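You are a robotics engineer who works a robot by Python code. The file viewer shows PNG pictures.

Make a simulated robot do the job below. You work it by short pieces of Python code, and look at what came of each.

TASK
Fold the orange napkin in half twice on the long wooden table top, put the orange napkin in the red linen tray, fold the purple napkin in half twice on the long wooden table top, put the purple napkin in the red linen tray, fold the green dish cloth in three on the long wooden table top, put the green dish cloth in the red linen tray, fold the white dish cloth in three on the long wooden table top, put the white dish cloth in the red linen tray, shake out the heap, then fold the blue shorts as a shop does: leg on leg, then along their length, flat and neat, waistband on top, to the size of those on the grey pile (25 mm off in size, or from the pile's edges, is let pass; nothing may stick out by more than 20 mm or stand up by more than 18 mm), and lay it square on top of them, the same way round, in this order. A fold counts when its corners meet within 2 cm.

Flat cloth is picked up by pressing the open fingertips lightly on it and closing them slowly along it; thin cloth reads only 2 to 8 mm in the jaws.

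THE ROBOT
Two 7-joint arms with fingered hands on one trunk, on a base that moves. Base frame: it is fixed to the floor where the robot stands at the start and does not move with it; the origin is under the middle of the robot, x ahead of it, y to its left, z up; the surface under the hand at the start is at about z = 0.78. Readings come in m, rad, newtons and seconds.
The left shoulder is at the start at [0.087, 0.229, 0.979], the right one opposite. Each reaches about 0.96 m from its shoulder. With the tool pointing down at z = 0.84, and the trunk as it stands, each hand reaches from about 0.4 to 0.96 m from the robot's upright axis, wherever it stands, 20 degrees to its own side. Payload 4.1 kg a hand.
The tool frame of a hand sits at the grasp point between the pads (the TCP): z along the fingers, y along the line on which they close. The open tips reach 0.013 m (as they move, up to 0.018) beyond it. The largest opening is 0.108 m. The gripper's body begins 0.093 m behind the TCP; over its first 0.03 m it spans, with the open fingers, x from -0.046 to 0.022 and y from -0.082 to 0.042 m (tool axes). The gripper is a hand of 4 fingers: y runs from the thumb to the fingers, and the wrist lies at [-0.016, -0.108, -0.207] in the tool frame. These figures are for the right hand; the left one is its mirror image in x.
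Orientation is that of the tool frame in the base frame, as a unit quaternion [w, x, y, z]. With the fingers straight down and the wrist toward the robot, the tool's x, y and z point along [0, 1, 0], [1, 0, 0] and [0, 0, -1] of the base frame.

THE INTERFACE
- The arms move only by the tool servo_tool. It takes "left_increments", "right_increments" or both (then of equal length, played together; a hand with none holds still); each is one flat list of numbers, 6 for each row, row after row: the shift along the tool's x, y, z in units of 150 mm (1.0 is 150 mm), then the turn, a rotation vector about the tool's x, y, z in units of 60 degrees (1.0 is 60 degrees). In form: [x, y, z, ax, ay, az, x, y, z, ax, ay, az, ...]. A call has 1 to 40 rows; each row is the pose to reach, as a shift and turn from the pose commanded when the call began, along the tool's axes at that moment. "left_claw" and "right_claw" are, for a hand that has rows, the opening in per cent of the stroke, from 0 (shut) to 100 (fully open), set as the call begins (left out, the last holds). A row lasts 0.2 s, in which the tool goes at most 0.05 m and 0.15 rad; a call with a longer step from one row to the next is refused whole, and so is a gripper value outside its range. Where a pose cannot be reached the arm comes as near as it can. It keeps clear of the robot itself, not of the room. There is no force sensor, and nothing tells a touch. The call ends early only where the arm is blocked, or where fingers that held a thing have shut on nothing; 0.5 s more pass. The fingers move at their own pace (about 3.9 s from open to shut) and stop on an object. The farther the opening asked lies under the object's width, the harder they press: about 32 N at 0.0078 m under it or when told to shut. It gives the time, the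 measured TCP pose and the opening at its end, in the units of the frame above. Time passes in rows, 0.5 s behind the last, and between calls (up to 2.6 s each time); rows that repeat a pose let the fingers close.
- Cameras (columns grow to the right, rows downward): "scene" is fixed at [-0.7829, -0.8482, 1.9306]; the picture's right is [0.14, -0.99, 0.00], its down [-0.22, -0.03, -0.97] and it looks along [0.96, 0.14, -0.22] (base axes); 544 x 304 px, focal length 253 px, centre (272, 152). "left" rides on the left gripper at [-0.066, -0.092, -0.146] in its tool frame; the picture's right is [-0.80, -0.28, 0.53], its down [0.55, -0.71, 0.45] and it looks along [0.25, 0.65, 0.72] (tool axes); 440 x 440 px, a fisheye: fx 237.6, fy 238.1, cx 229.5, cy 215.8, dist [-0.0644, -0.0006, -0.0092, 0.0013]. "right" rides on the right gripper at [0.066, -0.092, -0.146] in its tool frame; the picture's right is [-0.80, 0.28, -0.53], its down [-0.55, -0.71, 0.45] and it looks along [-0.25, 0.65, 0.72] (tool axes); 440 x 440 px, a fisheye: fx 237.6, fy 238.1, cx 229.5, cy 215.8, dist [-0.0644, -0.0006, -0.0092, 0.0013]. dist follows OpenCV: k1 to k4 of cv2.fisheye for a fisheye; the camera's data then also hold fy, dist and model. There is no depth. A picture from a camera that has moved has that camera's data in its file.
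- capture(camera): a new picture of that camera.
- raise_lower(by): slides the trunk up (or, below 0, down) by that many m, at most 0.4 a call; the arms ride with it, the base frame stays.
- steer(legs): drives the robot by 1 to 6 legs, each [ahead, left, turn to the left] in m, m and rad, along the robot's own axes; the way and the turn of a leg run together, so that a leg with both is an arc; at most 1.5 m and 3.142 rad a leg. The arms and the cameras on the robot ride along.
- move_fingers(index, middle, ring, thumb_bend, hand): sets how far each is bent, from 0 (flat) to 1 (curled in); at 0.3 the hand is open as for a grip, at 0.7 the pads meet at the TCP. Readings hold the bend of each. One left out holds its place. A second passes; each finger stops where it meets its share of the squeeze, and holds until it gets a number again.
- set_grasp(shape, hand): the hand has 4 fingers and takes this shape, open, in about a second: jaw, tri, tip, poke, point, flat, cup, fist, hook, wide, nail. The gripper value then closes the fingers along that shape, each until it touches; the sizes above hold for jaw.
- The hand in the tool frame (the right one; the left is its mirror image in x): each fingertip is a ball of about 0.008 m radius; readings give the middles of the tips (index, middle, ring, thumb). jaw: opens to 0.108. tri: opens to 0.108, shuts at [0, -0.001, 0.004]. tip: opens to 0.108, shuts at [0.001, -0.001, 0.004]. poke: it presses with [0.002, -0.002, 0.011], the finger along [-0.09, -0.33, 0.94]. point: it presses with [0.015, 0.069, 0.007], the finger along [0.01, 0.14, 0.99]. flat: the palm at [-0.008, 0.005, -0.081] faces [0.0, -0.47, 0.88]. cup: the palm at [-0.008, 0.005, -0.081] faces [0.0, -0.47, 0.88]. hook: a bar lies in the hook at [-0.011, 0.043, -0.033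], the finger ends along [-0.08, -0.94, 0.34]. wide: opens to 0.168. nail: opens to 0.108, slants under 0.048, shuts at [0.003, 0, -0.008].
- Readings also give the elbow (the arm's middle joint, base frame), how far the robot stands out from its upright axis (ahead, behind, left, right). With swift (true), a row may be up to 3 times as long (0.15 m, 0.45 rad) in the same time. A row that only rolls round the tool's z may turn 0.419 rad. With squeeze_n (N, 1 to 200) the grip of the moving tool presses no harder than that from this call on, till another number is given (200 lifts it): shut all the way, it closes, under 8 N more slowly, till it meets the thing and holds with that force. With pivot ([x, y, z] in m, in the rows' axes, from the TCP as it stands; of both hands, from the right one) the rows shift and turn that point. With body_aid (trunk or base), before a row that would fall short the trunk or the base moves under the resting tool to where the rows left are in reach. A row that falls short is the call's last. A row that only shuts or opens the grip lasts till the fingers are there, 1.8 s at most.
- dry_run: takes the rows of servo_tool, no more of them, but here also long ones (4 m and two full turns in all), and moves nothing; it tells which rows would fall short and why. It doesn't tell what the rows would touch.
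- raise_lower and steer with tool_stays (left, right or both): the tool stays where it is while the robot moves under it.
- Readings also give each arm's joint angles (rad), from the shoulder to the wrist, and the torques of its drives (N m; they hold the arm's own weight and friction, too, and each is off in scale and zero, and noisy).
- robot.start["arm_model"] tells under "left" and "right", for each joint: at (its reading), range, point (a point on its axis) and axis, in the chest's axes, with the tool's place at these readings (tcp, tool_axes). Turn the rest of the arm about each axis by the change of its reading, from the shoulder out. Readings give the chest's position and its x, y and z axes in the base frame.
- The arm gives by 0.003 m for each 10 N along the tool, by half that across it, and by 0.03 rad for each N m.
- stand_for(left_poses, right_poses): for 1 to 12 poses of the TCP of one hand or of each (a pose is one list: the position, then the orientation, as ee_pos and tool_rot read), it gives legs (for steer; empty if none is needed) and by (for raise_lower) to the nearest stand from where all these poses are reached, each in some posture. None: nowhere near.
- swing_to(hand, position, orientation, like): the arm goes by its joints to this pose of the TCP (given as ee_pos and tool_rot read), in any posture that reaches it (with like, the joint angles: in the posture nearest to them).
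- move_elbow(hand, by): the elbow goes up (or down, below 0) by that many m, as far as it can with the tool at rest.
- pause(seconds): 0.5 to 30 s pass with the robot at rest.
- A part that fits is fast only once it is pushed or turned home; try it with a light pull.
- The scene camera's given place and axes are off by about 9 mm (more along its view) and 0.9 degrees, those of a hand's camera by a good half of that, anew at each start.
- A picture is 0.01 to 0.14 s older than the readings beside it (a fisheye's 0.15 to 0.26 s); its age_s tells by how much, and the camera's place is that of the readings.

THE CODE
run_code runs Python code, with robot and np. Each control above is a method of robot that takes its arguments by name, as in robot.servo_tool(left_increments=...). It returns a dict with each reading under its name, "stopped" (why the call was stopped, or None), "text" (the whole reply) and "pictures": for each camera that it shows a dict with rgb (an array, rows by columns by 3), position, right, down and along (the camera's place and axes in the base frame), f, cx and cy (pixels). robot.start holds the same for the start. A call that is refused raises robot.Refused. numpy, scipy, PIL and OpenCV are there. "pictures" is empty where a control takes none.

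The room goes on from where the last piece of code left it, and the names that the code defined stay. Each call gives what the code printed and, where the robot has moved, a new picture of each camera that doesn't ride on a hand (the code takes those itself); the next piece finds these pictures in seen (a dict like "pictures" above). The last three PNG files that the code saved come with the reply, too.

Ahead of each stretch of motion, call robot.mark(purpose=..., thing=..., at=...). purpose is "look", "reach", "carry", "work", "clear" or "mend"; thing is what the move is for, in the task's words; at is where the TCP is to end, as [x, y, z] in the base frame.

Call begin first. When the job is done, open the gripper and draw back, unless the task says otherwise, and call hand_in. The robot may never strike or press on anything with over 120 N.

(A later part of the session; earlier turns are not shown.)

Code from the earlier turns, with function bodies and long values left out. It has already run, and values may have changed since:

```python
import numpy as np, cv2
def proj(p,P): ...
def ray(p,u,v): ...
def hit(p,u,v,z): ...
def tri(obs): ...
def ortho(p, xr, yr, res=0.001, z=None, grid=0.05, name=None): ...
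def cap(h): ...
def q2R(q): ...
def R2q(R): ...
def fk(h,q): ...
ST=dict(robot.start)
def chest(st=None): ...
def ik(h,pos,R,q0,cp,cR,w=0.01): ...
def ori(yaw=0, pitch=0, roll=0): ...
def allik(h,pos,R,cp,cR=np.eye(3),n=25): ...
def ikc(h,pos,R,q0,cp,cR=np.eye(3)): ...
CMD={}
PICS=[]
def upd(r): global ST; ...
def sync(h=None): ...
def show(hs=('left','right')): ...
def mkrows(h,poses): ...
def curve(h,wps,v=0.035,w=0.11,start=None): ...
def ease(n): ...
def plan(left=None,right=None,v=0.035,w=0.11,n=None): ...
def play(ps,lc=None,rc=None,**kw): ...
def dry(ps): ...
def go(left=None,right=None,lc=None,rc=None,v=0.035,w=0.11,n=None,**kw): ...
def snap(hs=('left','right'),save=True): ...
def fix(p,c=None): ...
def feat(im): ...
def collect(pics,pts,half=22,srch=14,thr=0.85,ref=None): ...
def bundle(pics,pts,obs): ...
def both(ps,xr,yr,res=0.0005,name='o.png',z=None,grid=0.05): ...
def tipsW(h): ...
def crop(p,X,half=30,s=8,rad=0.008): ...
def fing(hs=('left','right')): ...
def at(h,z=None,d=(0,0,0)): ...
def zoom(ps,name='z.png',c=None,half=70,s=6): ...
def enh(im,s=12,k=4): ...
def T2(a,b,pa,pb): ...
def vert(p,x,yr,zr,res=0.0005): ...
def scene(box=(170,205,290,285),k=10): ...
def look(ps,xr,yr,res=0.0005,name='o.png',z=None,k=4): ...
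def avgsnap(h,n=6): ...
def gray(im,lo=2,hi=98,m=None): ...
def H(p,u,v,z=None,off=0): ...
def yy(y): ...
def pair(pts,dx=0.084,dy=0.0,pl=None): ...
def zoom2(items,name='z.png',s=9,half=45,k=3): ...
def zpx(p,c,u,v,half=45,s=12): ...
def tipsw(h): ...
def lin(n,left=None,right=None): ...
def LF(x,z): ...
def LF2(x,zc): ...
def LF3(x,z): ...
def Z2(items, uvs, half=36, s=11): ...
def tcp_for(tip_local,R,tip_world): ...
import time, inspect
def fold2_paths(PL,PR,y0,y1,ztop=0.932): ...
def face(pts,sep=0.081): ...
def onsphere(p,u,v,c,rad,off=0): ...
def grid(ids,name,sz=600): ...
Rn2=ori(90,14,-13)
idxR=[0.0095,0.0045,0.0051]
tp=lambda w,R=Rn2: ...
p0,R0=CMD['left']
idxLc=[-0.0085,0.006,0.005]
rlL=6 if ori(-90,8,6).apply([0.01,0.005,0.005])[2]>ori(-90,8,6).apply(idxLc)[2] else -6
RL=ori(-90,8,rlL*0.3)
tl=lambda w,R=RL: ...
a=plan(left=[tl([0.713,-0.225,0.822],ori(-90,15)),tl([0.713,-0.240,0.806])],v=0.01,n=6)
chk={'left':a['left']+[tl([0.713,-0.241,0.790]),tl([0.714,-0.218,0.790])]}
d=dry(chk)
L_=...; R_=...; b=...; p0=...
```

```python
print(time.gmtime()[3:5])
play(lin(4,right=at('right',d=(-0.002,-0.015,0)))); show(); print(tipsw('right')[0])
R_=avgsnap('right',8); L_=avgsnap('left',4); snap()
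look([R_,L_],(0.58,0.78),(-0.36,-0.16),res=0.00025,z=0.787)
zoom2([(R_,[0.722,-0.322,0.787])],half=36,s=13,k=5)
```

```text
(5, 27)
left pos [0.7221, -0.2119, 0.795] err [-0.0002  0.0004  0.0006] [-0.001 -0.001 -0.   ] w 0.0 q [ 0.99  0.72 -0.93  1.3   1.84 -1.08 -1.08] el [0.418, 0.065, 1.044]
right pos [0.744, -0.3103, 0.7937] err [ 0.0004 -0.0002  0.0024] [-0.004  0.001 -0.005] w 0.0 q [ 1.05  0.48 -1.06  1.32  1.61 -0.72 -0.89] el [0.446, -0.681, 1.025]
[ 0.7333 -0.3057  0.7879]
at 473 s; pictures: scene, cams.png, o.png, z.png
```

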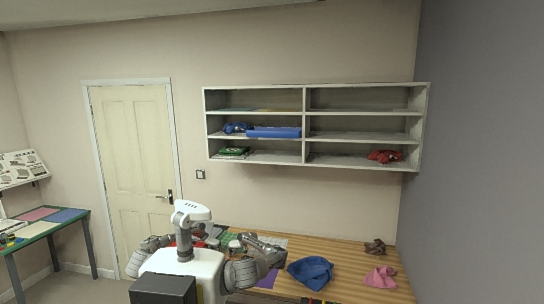

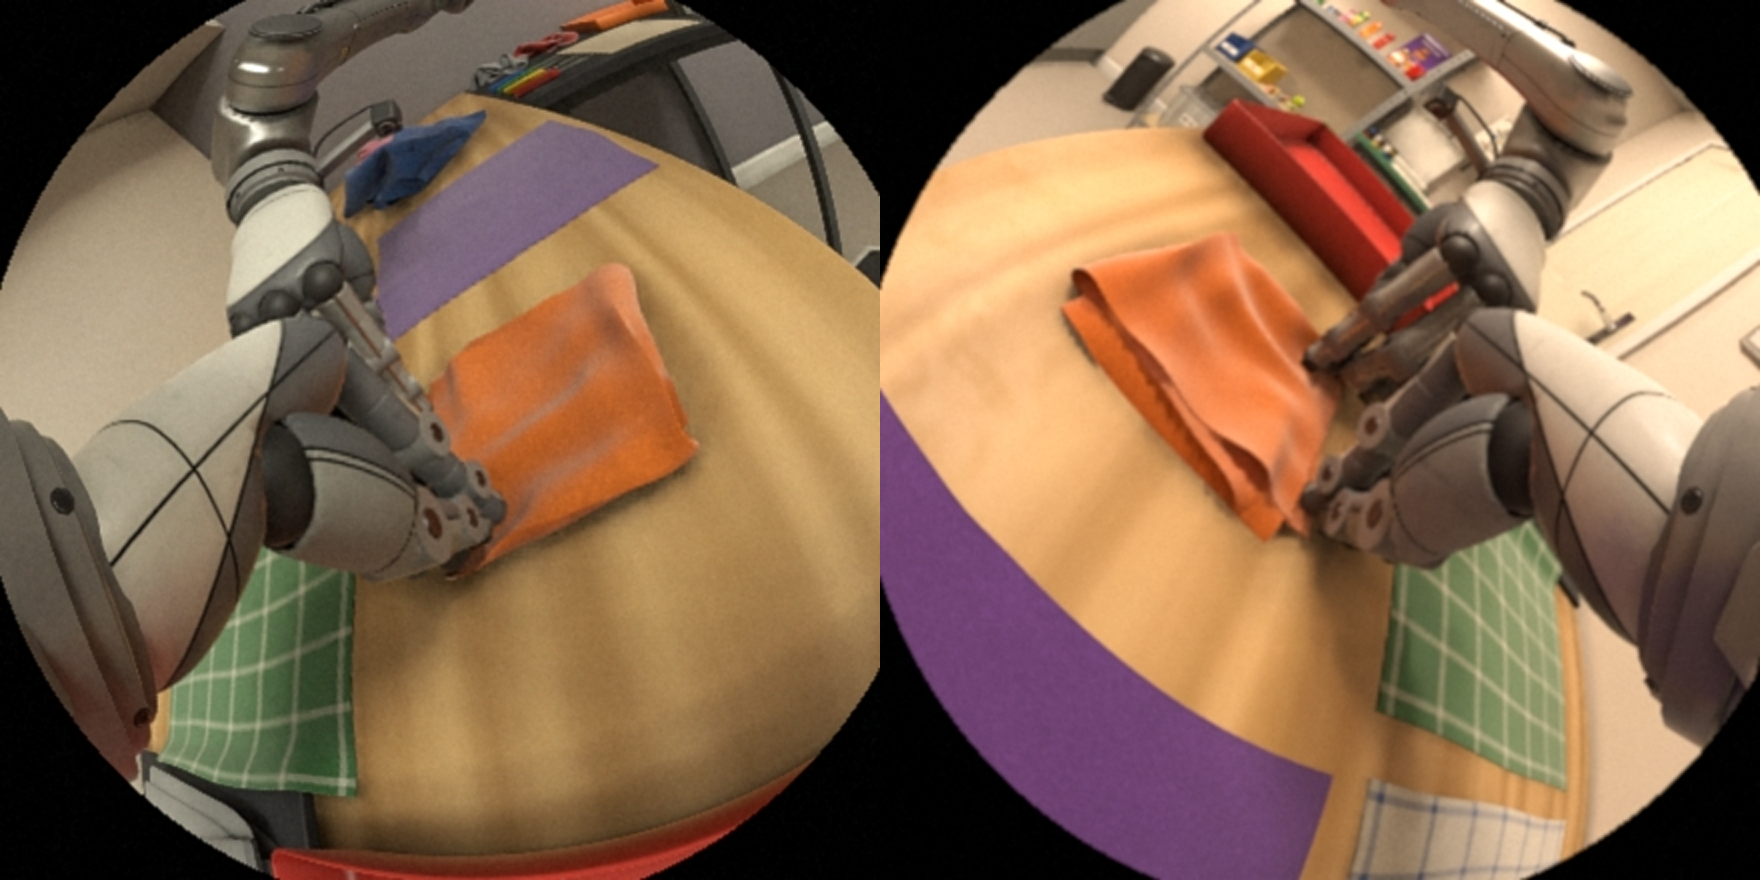

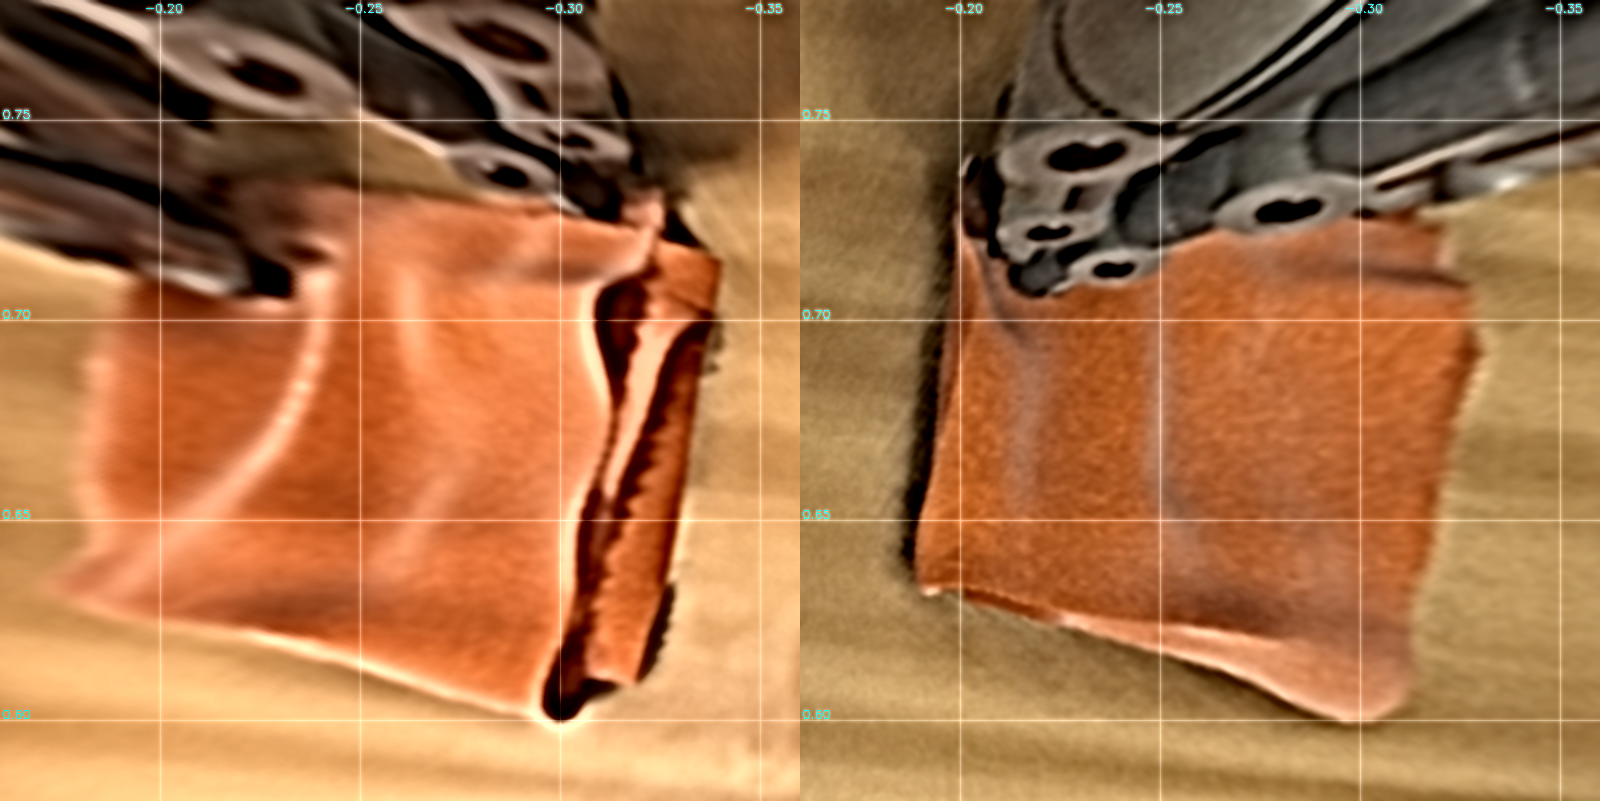

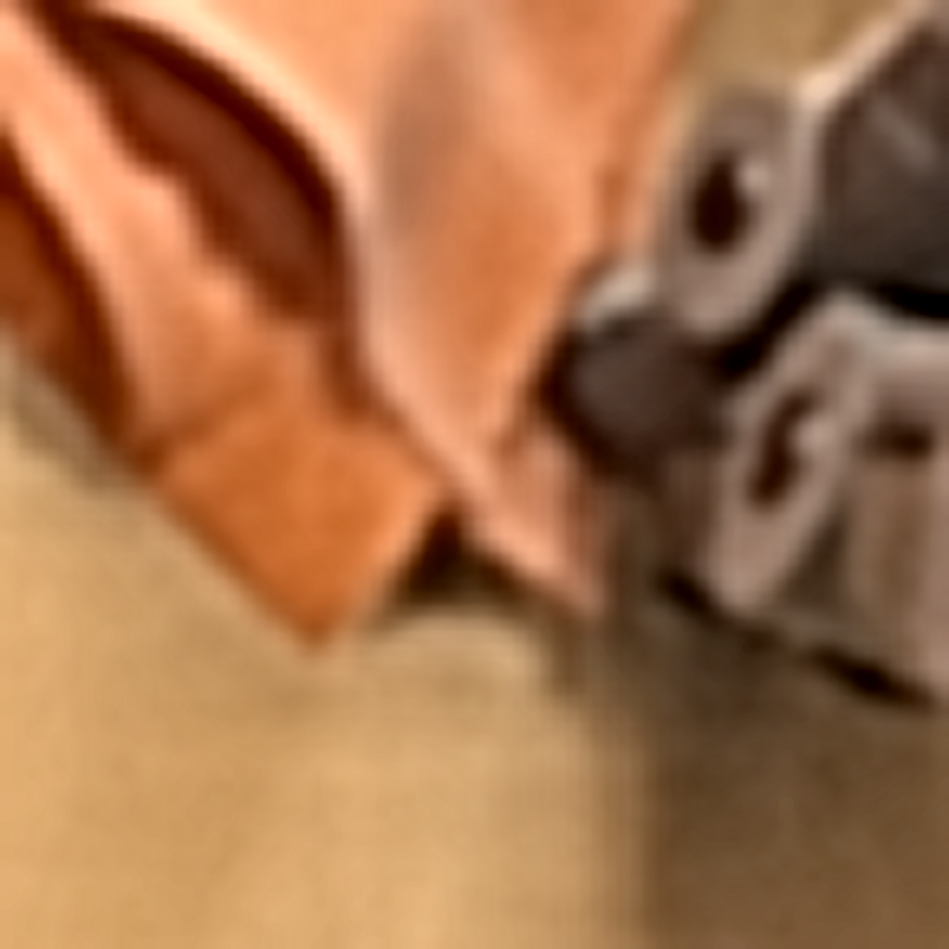

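```python
Rg=ori(38,0.8)
a=plan(left=[at('left',d=(0,0,0.015)),([0.70,-0.185,0.835],ori(-88,8))],
       right=[at('right',d=(0.002,0,0.014)),([0.735,-0.318,0.83],ori(65,6,-5)),([0.718,-0.319,0.822],Rg)],v=0.02)
d=dry(a)
if 'every row is in reach' in d['text']:
    a1={h:a[h][:3] for h in a}; a2={h:a[h][3:] for h in a}
    play(a1); play(a2,lc=30,rc=33,squeeze_n=20); show(); fing(); print(tipsw('right'))
    R_=avgsnap('right',10); L_=avgsnap('left',6); snap()
    look([R_,L_],(0.58,0.78),(-0.36,-0.16),res=0.00025,z=0.787)
    it=[(R_,[0.718,-0.322,0.787]),(L_,[0.718,-0.322,0.787])]
    zoom2(it,half=36,s=11,k=5)
```

```text
every row is in reach
left fingertips at the last pose, as now bent (base frame): [[0.689, -0.193, 0.831], [0.71, -0.181, 0.833], [0.728, -0.184, 0.836], [0.697, -0.188, 0.834]]
right fingertips at the last pose, as now bent (base frame): [[0.713, -0.308, 0.818], [0.722, -0.328, 0.819], [0.735, -0.342, 0.821], [0.716, -0.319, 0.82]]
left pos [0.7002, -0.1849, 0.8355] err [0.0002 0.0001 0.0005] [ 0.004 -0.002 -0.003] w 0.0337 q [ 0.98  0.84 -0.92  1.46  1.88 -1.09 -0.97] el [0.402, 0.104, 1.067]
right pos [0.7185, -0.3198, 0.8221] err [ 0.0005 -0.0008  0.0001] [0.    0.007 0.001] w 0.0354 q [ 1.02  0.48 -1.13  1.6   0.74 -1.04  0.66] el [0.441, -0.682, 1.014]
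left w 0.0337 bend [0.58, 0.58, 0.58, 0.57] tips [[-0.0094, 0.0242, 0.0047], [0.0098, 0.0236, 0.0047], [0.0277, 0.0249, 0.0001], [0.0022, -0.0256, 0.0029]] tq [24.86, 8.2, 9.84, 3.65, 0.1, 0.57, 0.05]
right w 0.0354 bend [0.56, 0.57, 0.57, 0.57] tips [[0.0087, 0.0263, 0.0035], [-0.0091, 0.0251, 0.0049], [-0.0277, 0.0259, -0.0002], [-0.0018, -0.0265, 0.0024]] tq [28.1, 3.63, 9.55, 8.66, -1.97, 0.56, -0.04]
[[ 0.7339 -0.2967  0.8189]
 [ 0.7439 -0.3115  0.8174]
 [ 0.756  -0.3257  0.8224]
 [ 0.6988 -0.3375  0.8195]]
at 478 s; pictures: scene, cams.png, o.png, z.png
```

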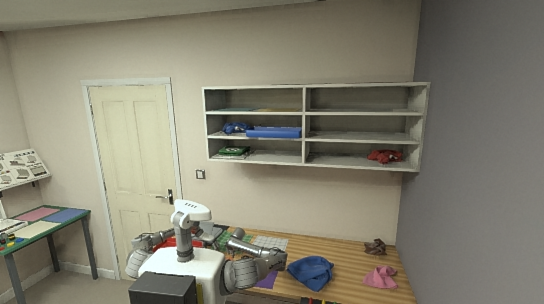

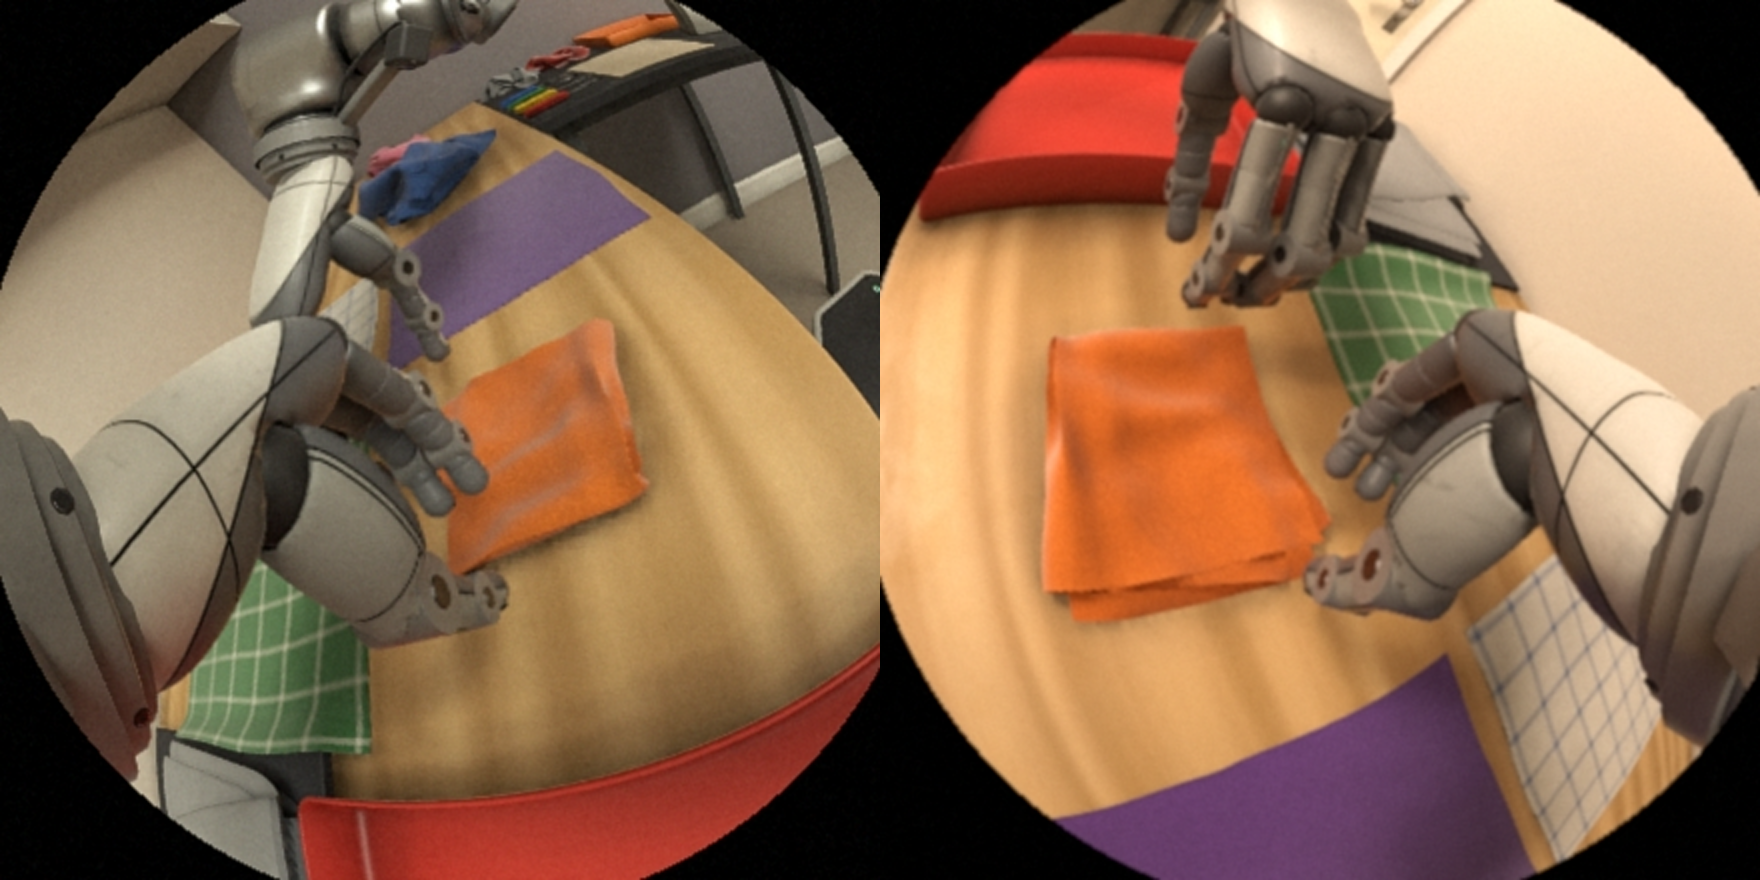

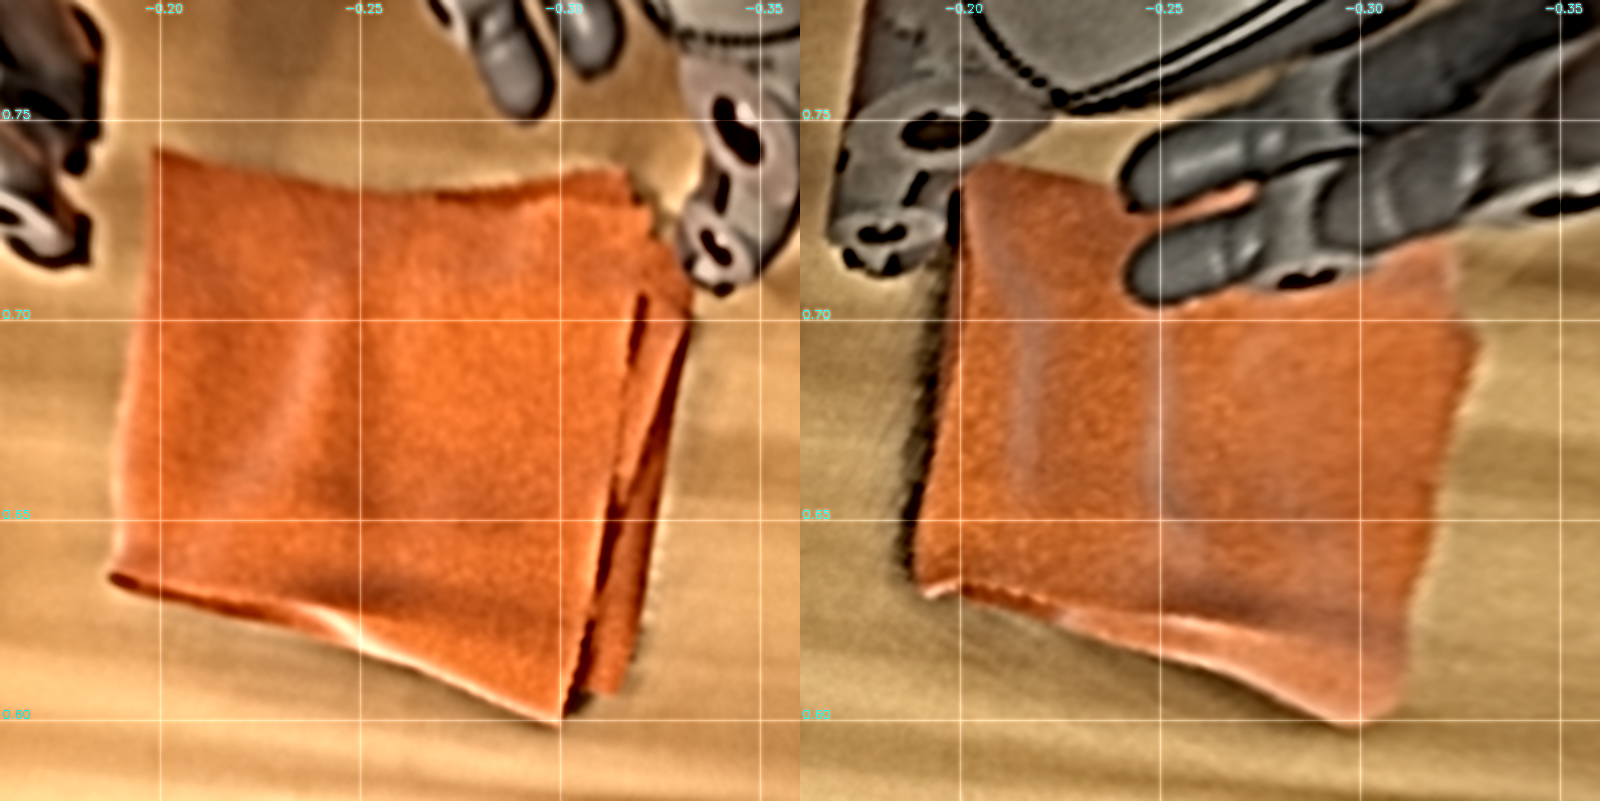

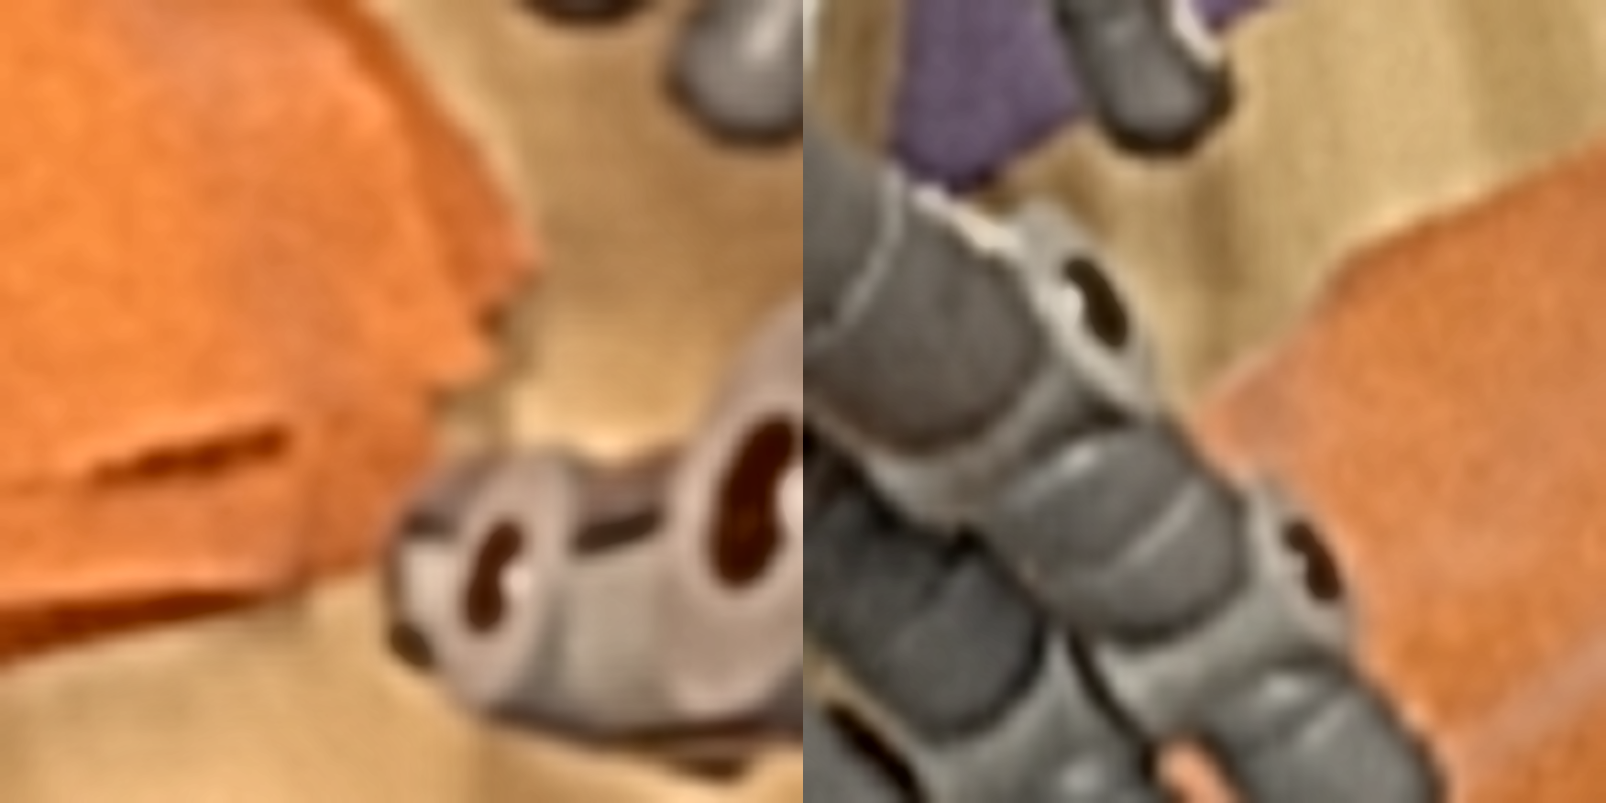

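```python
Rg=ori(31,0.8)
pg=np.array([0.7165,-0.3125,0.7895])
print([np.round(pg+Rg.apply(t),4) for t in ST['right_fingertips']])
robot.mark(purpose='mend',thing='orange napkin',at=[float(x) for x in pg])
go(right=[(pg+[0,0,0.012],Rg),(pg,Rg)],v=0.01); show(); print(tipsw('right'))
R0_=avgsnap('right',4)
play(lin(8,right=at('right')),rc=0,squeeze_n=20); show(); fing()
R_=avgsnap('right',10); L_=avgsnap('left',6); snap()
zoom2([(R0_,[0.715,-0.315,0.787]),(R_,[0.715,-0.315,0.787])],half=45,s=9,k=5)
```

```text
[array([ 0.7346, -0.2915,  0.7864]), array([ 0.7428, -0.3073,  0.785 ]), array([ 0.753 , -0.3229,  0.7901]), array([ 0.6947, -0.3277,  0.7867])]
left pos [0.6988, -0.1844, 0.836] err [-0.0012  0.0006  0.001 ] [ 0.001 -0.001  0.001] w 0.0337 q [ 0.98  0.84 -0.92  1.46  1.88 -1.09 -0.97] el [0.401, 0.105, 1.067]
right pos [0.7165, -0.3125, 0.7936] err [0.     0.     0.0041] [-0.001  0.006  0.   ] w 0.036 q [ 0.98  0.42 -1.14  1.55  0.6  -1.07  0.79] el [0.432, -0.664, 0.99]
[[ 0.7346 -0.2915  0.7903]
 [ 0.7427 -0.3073  0.7889]
 [ 0.753  -0.3229  0.7939]
 [ 0.6956 -0.3272  0.7906]]
left pos [0.7, -0.1847, 0.8358] err [0.     0.0003 0.0008] [0.004 0.001 0.001] w 0.0337 q [ 0.98  0.84 -0.92  1.45  1.88 -1.09 -0.97] el [0.402, 0.104, 1.067]
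right pos [0.7169, -0.3129, 0.7936] err [ 0.0004 -0.0004  0.0041] [0.001 0.003 0.   ] w 0.0 q [ 0.97  0.42 -1.13  1.55  0.6  -1.07  0.8 ] el [0.432, -0.665, 0.989]
left w 0.0337 bend [0.58, 0.58, 0.58, 0.57] tips [[-0.0094, 0.0242, 0.0047], [0.0098, 0.0236, 0.0047], [0.0277, 0.0249, 0.0001], [0.0022, -0.0256, 0.0029]] tq [24.98, 8.45, 10.15, 3.72, 0.02, 0.5, 0.15]
right w 0.0 bend [0.7, 0.72, 0.72, 0.69] tips [[0.0084, 0.003, 0.0049], [-0.0093, -0.0022, 0.003], [-0.0281, 0.0009, -0.0003], [0.0012, -0.0079, 0.003]] tq [21.93, 2.55, 7.54, 8.34, -0.86, 0.0, -0.2]
at 483 s; pictures: scene, cams.png, z.png
```

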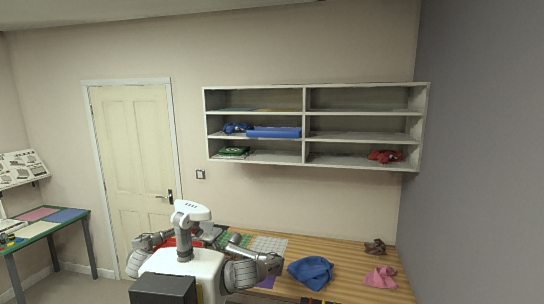

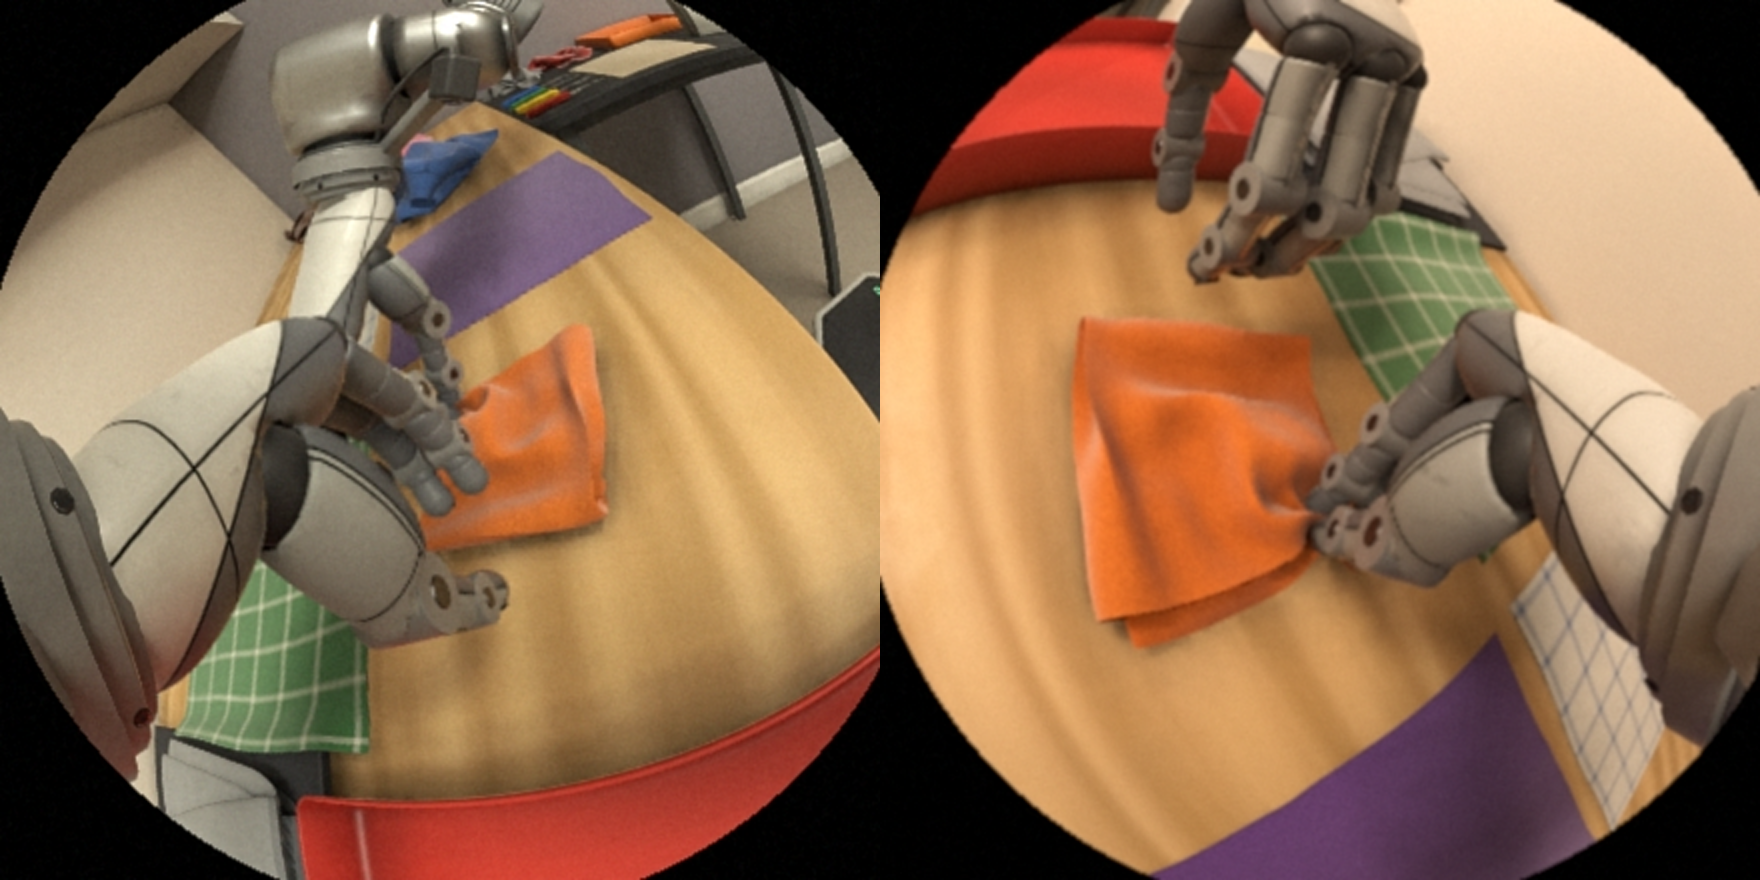

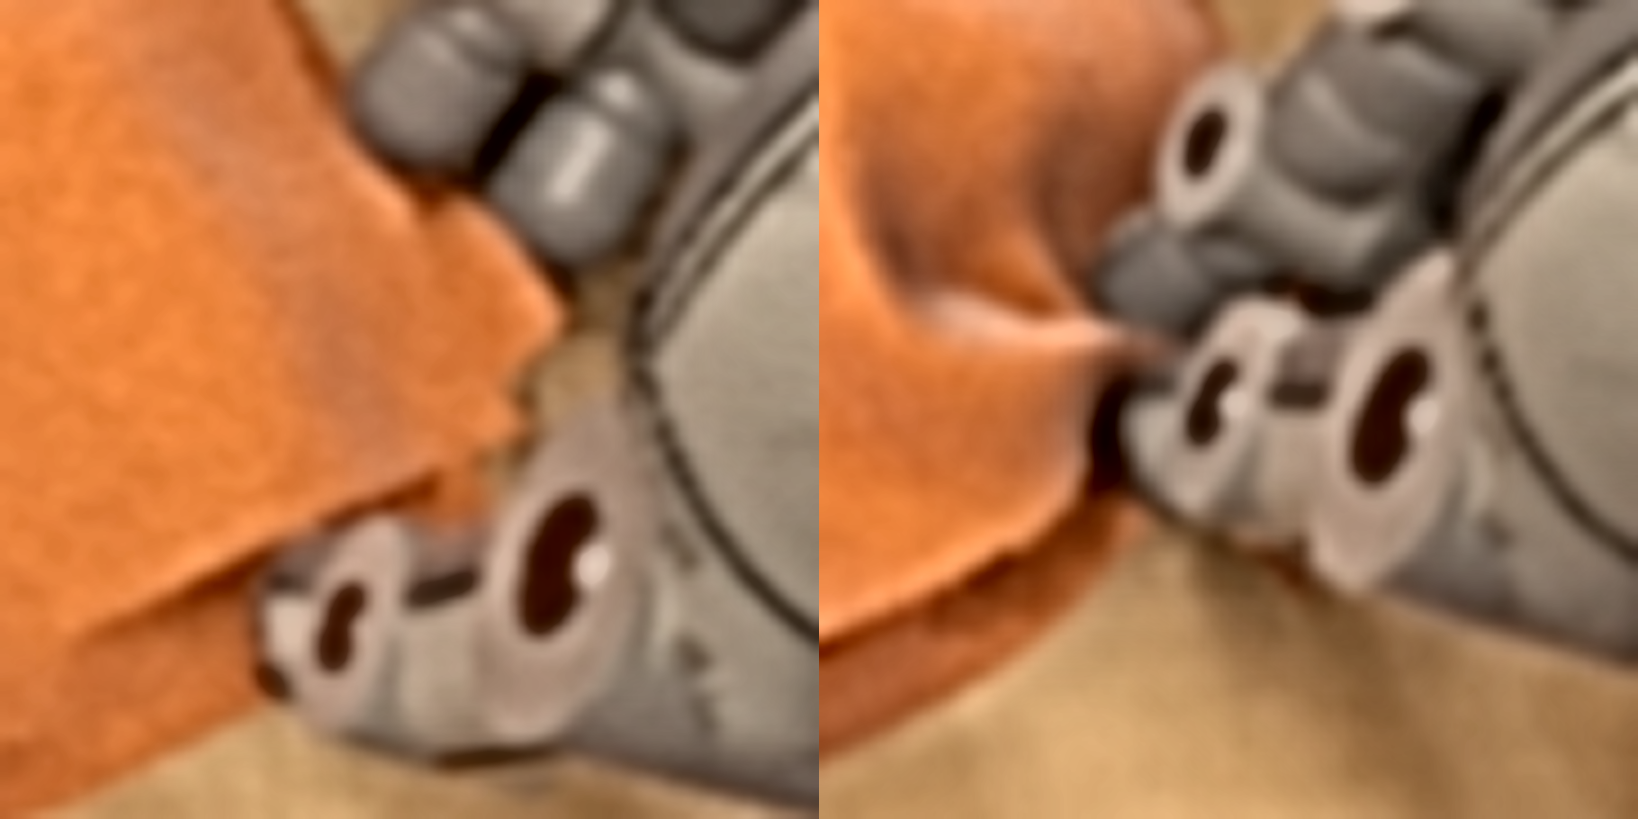

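```python
p0,R0=CMD['right']
play({'right':[(p0+np.array([0,0,dz]),R0) for dz in (0.005,0.009)]})
p0,R0=CMD['right']
play({'right':[(p0+np.array([0,0,dz]),R0) for dz in (0.0,0.001,0.003,0.007,0.014)]+[(p0+np.array([0.004,-0.002,0.022]),R0),(p0+np.array([0.016,-0.008,0.03]),R0),(p0+np.array([0.028,-0.014,0.034]),R0)]},rc=33)
R_=avgsnap('right',10); L_=avgsnap('left',6); snap()
look([R_,L_],(0.58,0.78),(-0.36,-0.16),res=0.00025,z=0.787)
zoom2([(R_,[0.718,-0.318,0.787])],half=36,s=13,k=5)
```

```text
at 487 s; pictures: scene, cams.png, o.png, z.png
```

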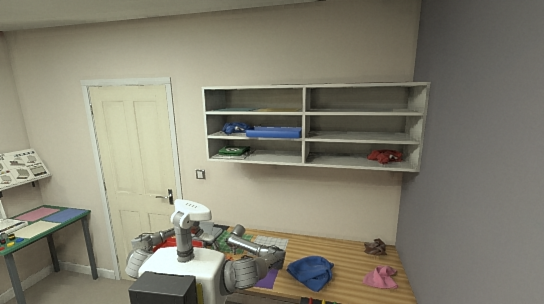

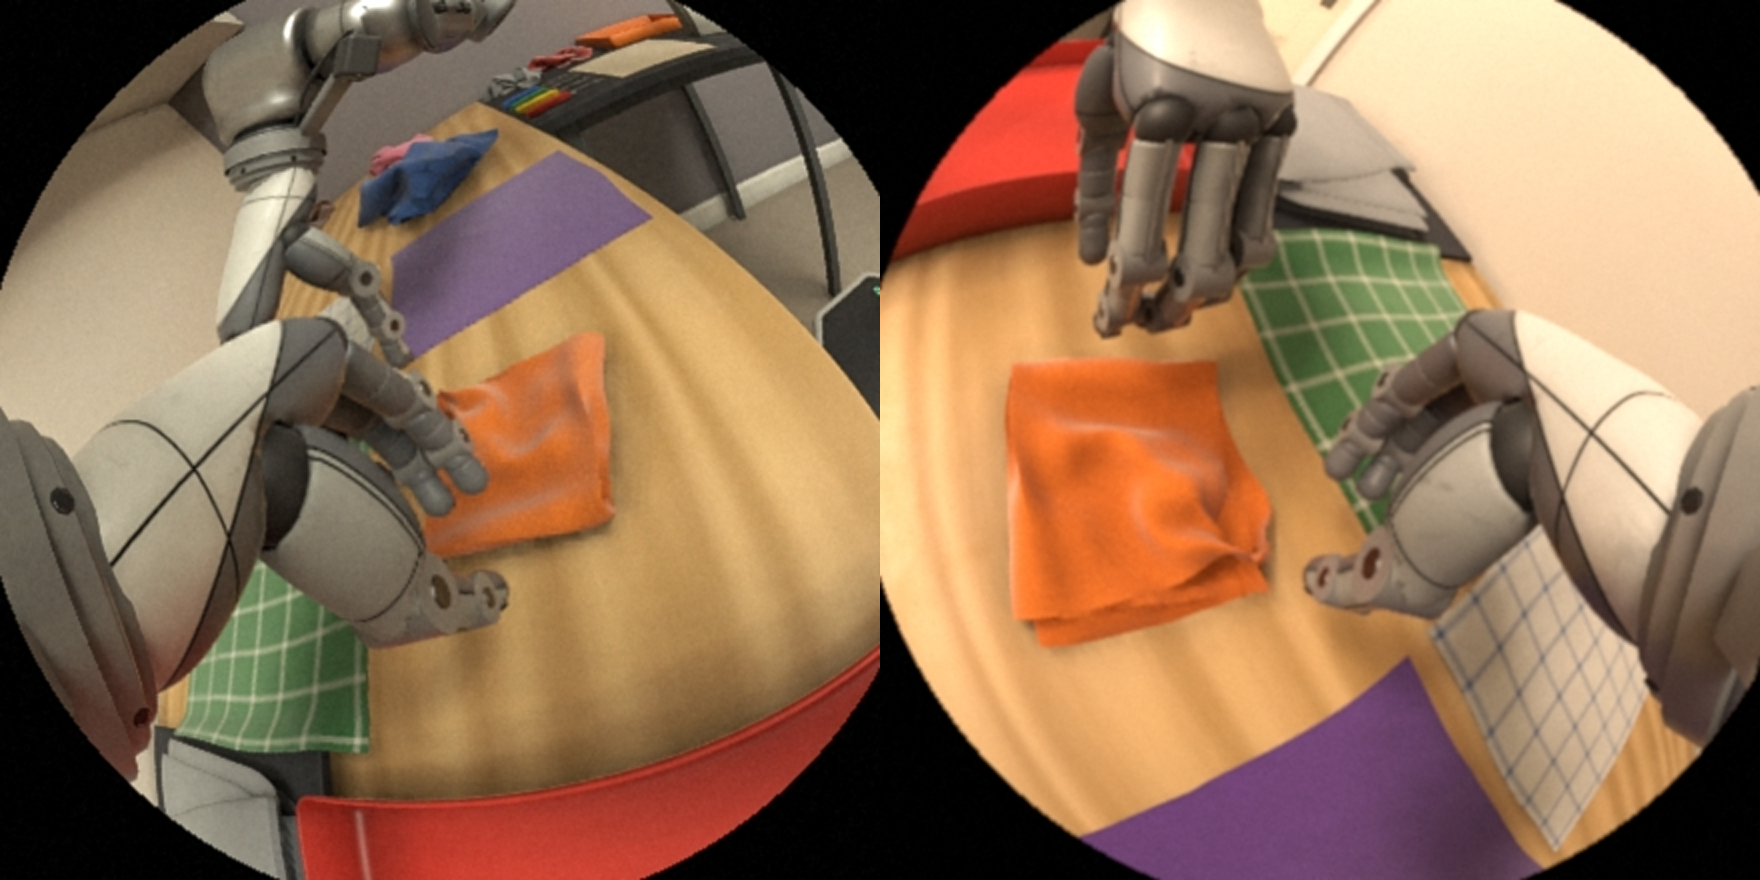

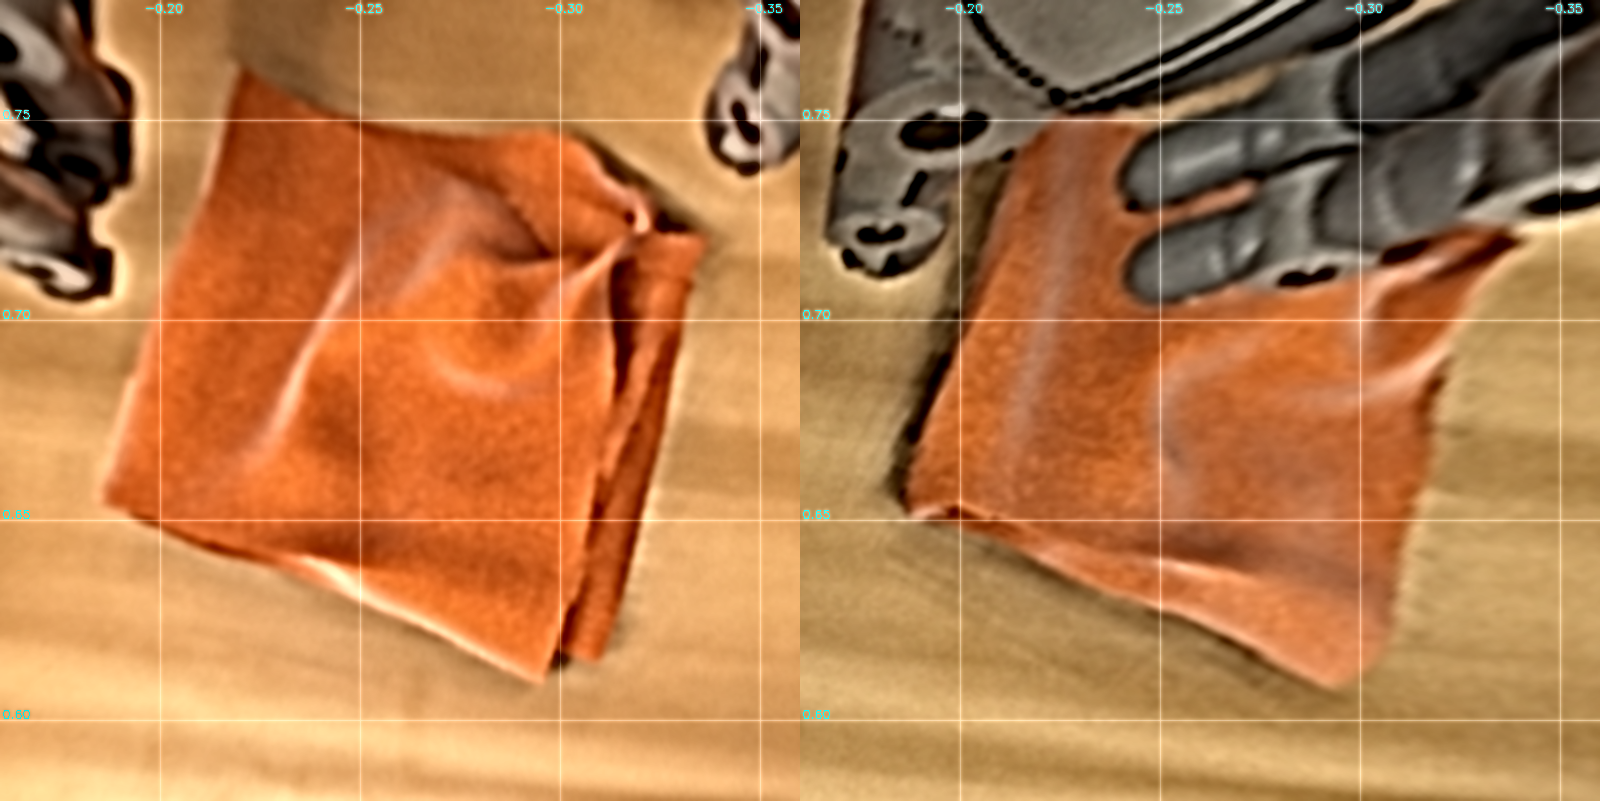

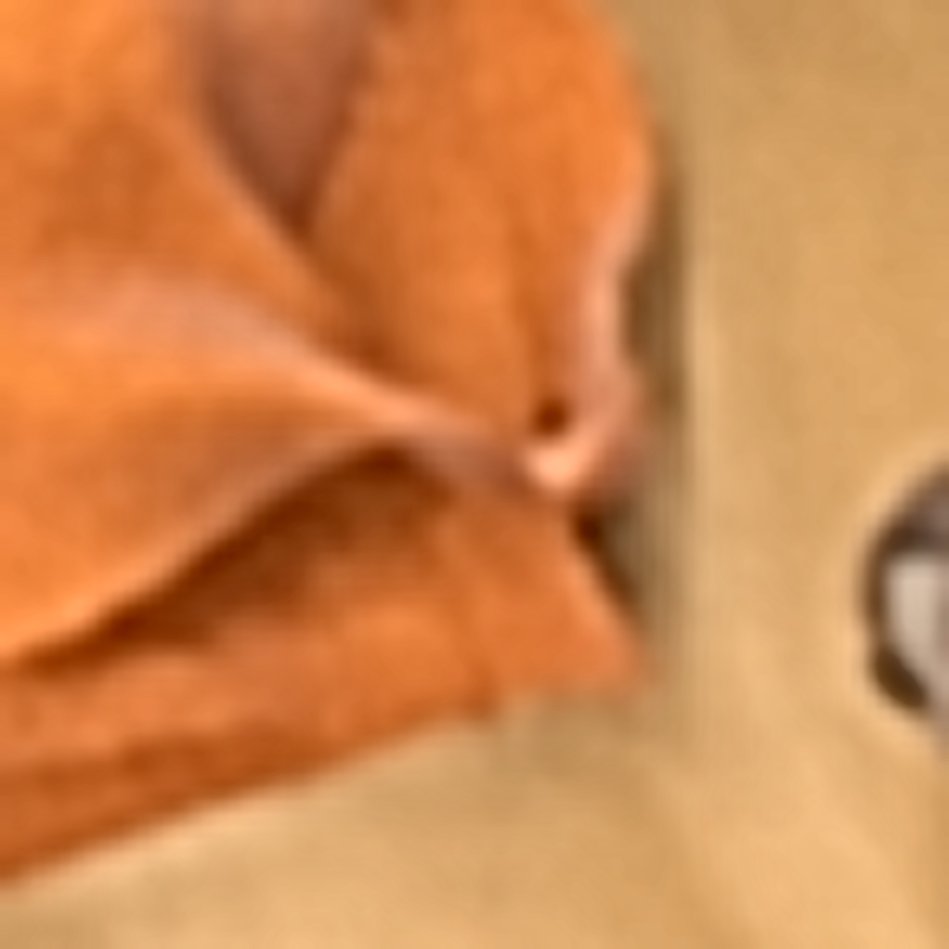

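```python
RLc=ori(-100,0.8); RRc=ori(75,0.8)
pL=np.array([0.7085,-0.3075,0.79]); pR=np.array([0.630,-0.2845,0.79])
tL=np.array([[-0.0094,0.0242,0.0047],[0.0098,0.0236,0.0047],[0.0022,-0.0256,0.0029]]); tR=tL*[-1,1,1]
print(np.round(pL+RLc.apply(tL),4)); print(np.round(pR+RRc.apply(tR),4))
a=plan(left=[([0.712,-0.205,0.838],ori(-92,5)),([0.712,-0.25,0.835],ori(-97,2)),(pL+[0,0,0.028],RLc)],
       right=[([0.665,-0.335,0.838],ori(55,0.8)),([0.632,-0.30,0.832],ori(73,0.8)),(pR+[0,0,0.028],RRc)],v=0.03,n=12)
d=dry(a)
robot.mark(purpose='reach',thing='orange napkin',at=[float(x) for x in pL])
if 'every row is in reach' in d['text']:
    play(a,lc=30,rc=30); show(); print(tipsw('left'),tipsw('right'))
    R_=avgsnap('right',8); L_=avgsnap('left',6); snap()
    look([R_,L_],(0.58,0.78),(-0.36,-0.16),res=0.00025,z=0.787)
```

```text
[[ 0.695  -0.3298  0.7856]
 [ 0.714  -0.3325  0.7856]
 [ 0.7151 -0.2827  0.7867]]
[[ 0.6272 -0.2586  0.7856]
 [ 0.6456 -0.2642  0.7856]
 [ 0.6255 -0.3098  0.7867]]
every row is in reach
left fingertips at the last pose, as now bent (base frame): [[0.696, -0.329, 0.815], [0.713, -0.332, 0.815], [0.732, -0.335, 0.818], [0.715, -0.283, 0.815]]
right fingertips at the last pose, as now bent (base frame): [[0.629, -0.259, 0.814], [0.647, -0.262, 0.815], [0.664, -0.267, 0.819], [0.625, -0.311, 0.815]]
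STOPPED: stopped in row 11 (left hand): the arm was blocked; the commanded pose is now the measured one
t: 489.6
left_ee_pos: [0.7127, -0.2707, 0.8249]
left_tool_rot: [0.023, 0.997, -0.075, -0.009]
left_grip_width: 0.034
left_shape: jaw
left_bend: [0.53, 0.59, 0.59, 0.58]
left_fingertips: [[-0.007, 0.0306, 0.0051], [0.0098, 0.0232, 0.0036], [0.0275, 0.0235, -0.0003], [0.0015, -0.0241, 0.0027]]
left_joint angles: [1.121, 0.618, -1.004, 1.265, 1.829, -1.204, -1.038]
left_joint torques: [21.98, 7.77, 5.87, 5.38, 0.54, -2.38, -0.4]
left_elbow: [0.451, 0.018, 1.07]
right_ee_pos: [0.6412, -0.3274, 0.833]
right_tool_rot: [0.005, 0.213, 0.977, 0.019]
right_grip_width: 0.0309
right_shape: jaw
right_bend:
left pos [0.7127, -0.2707, 0.8249] err [0. 0. 0.] [0. 0. 0.] w 0.034 q [ 1.12  0.62 -1.    1.26  1.83 -1.2  -1.04] el [0.451, 0.018, 1.07]
right pos [0.6412, -0.3274, 0.833] err [0. 0. 0.] [0. 0. 0.] w 0.0309 q [ 1.01  0.63 -1.14  1.83  1.03 -0.93  0.22] el [0.429, -0.736, 1.031]
[[ 0.7011 -0.3001  0.8214]
 [ 0.7189 -0.2952  0.8223]
 [ 0.7364 -0.298   0.8259]
 [ 0.7177 -0.2472  0.821 ]] [[ 0.6437 -0.3025  0.8291]
 [ 0.6605 -0.3077  0.8293]
 [ 0.6745 -0.3131  0.8349]
 [ 0.633  -0.351   0.8294]]
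at 490 s; pictures: scene, cams.png, o.png
```

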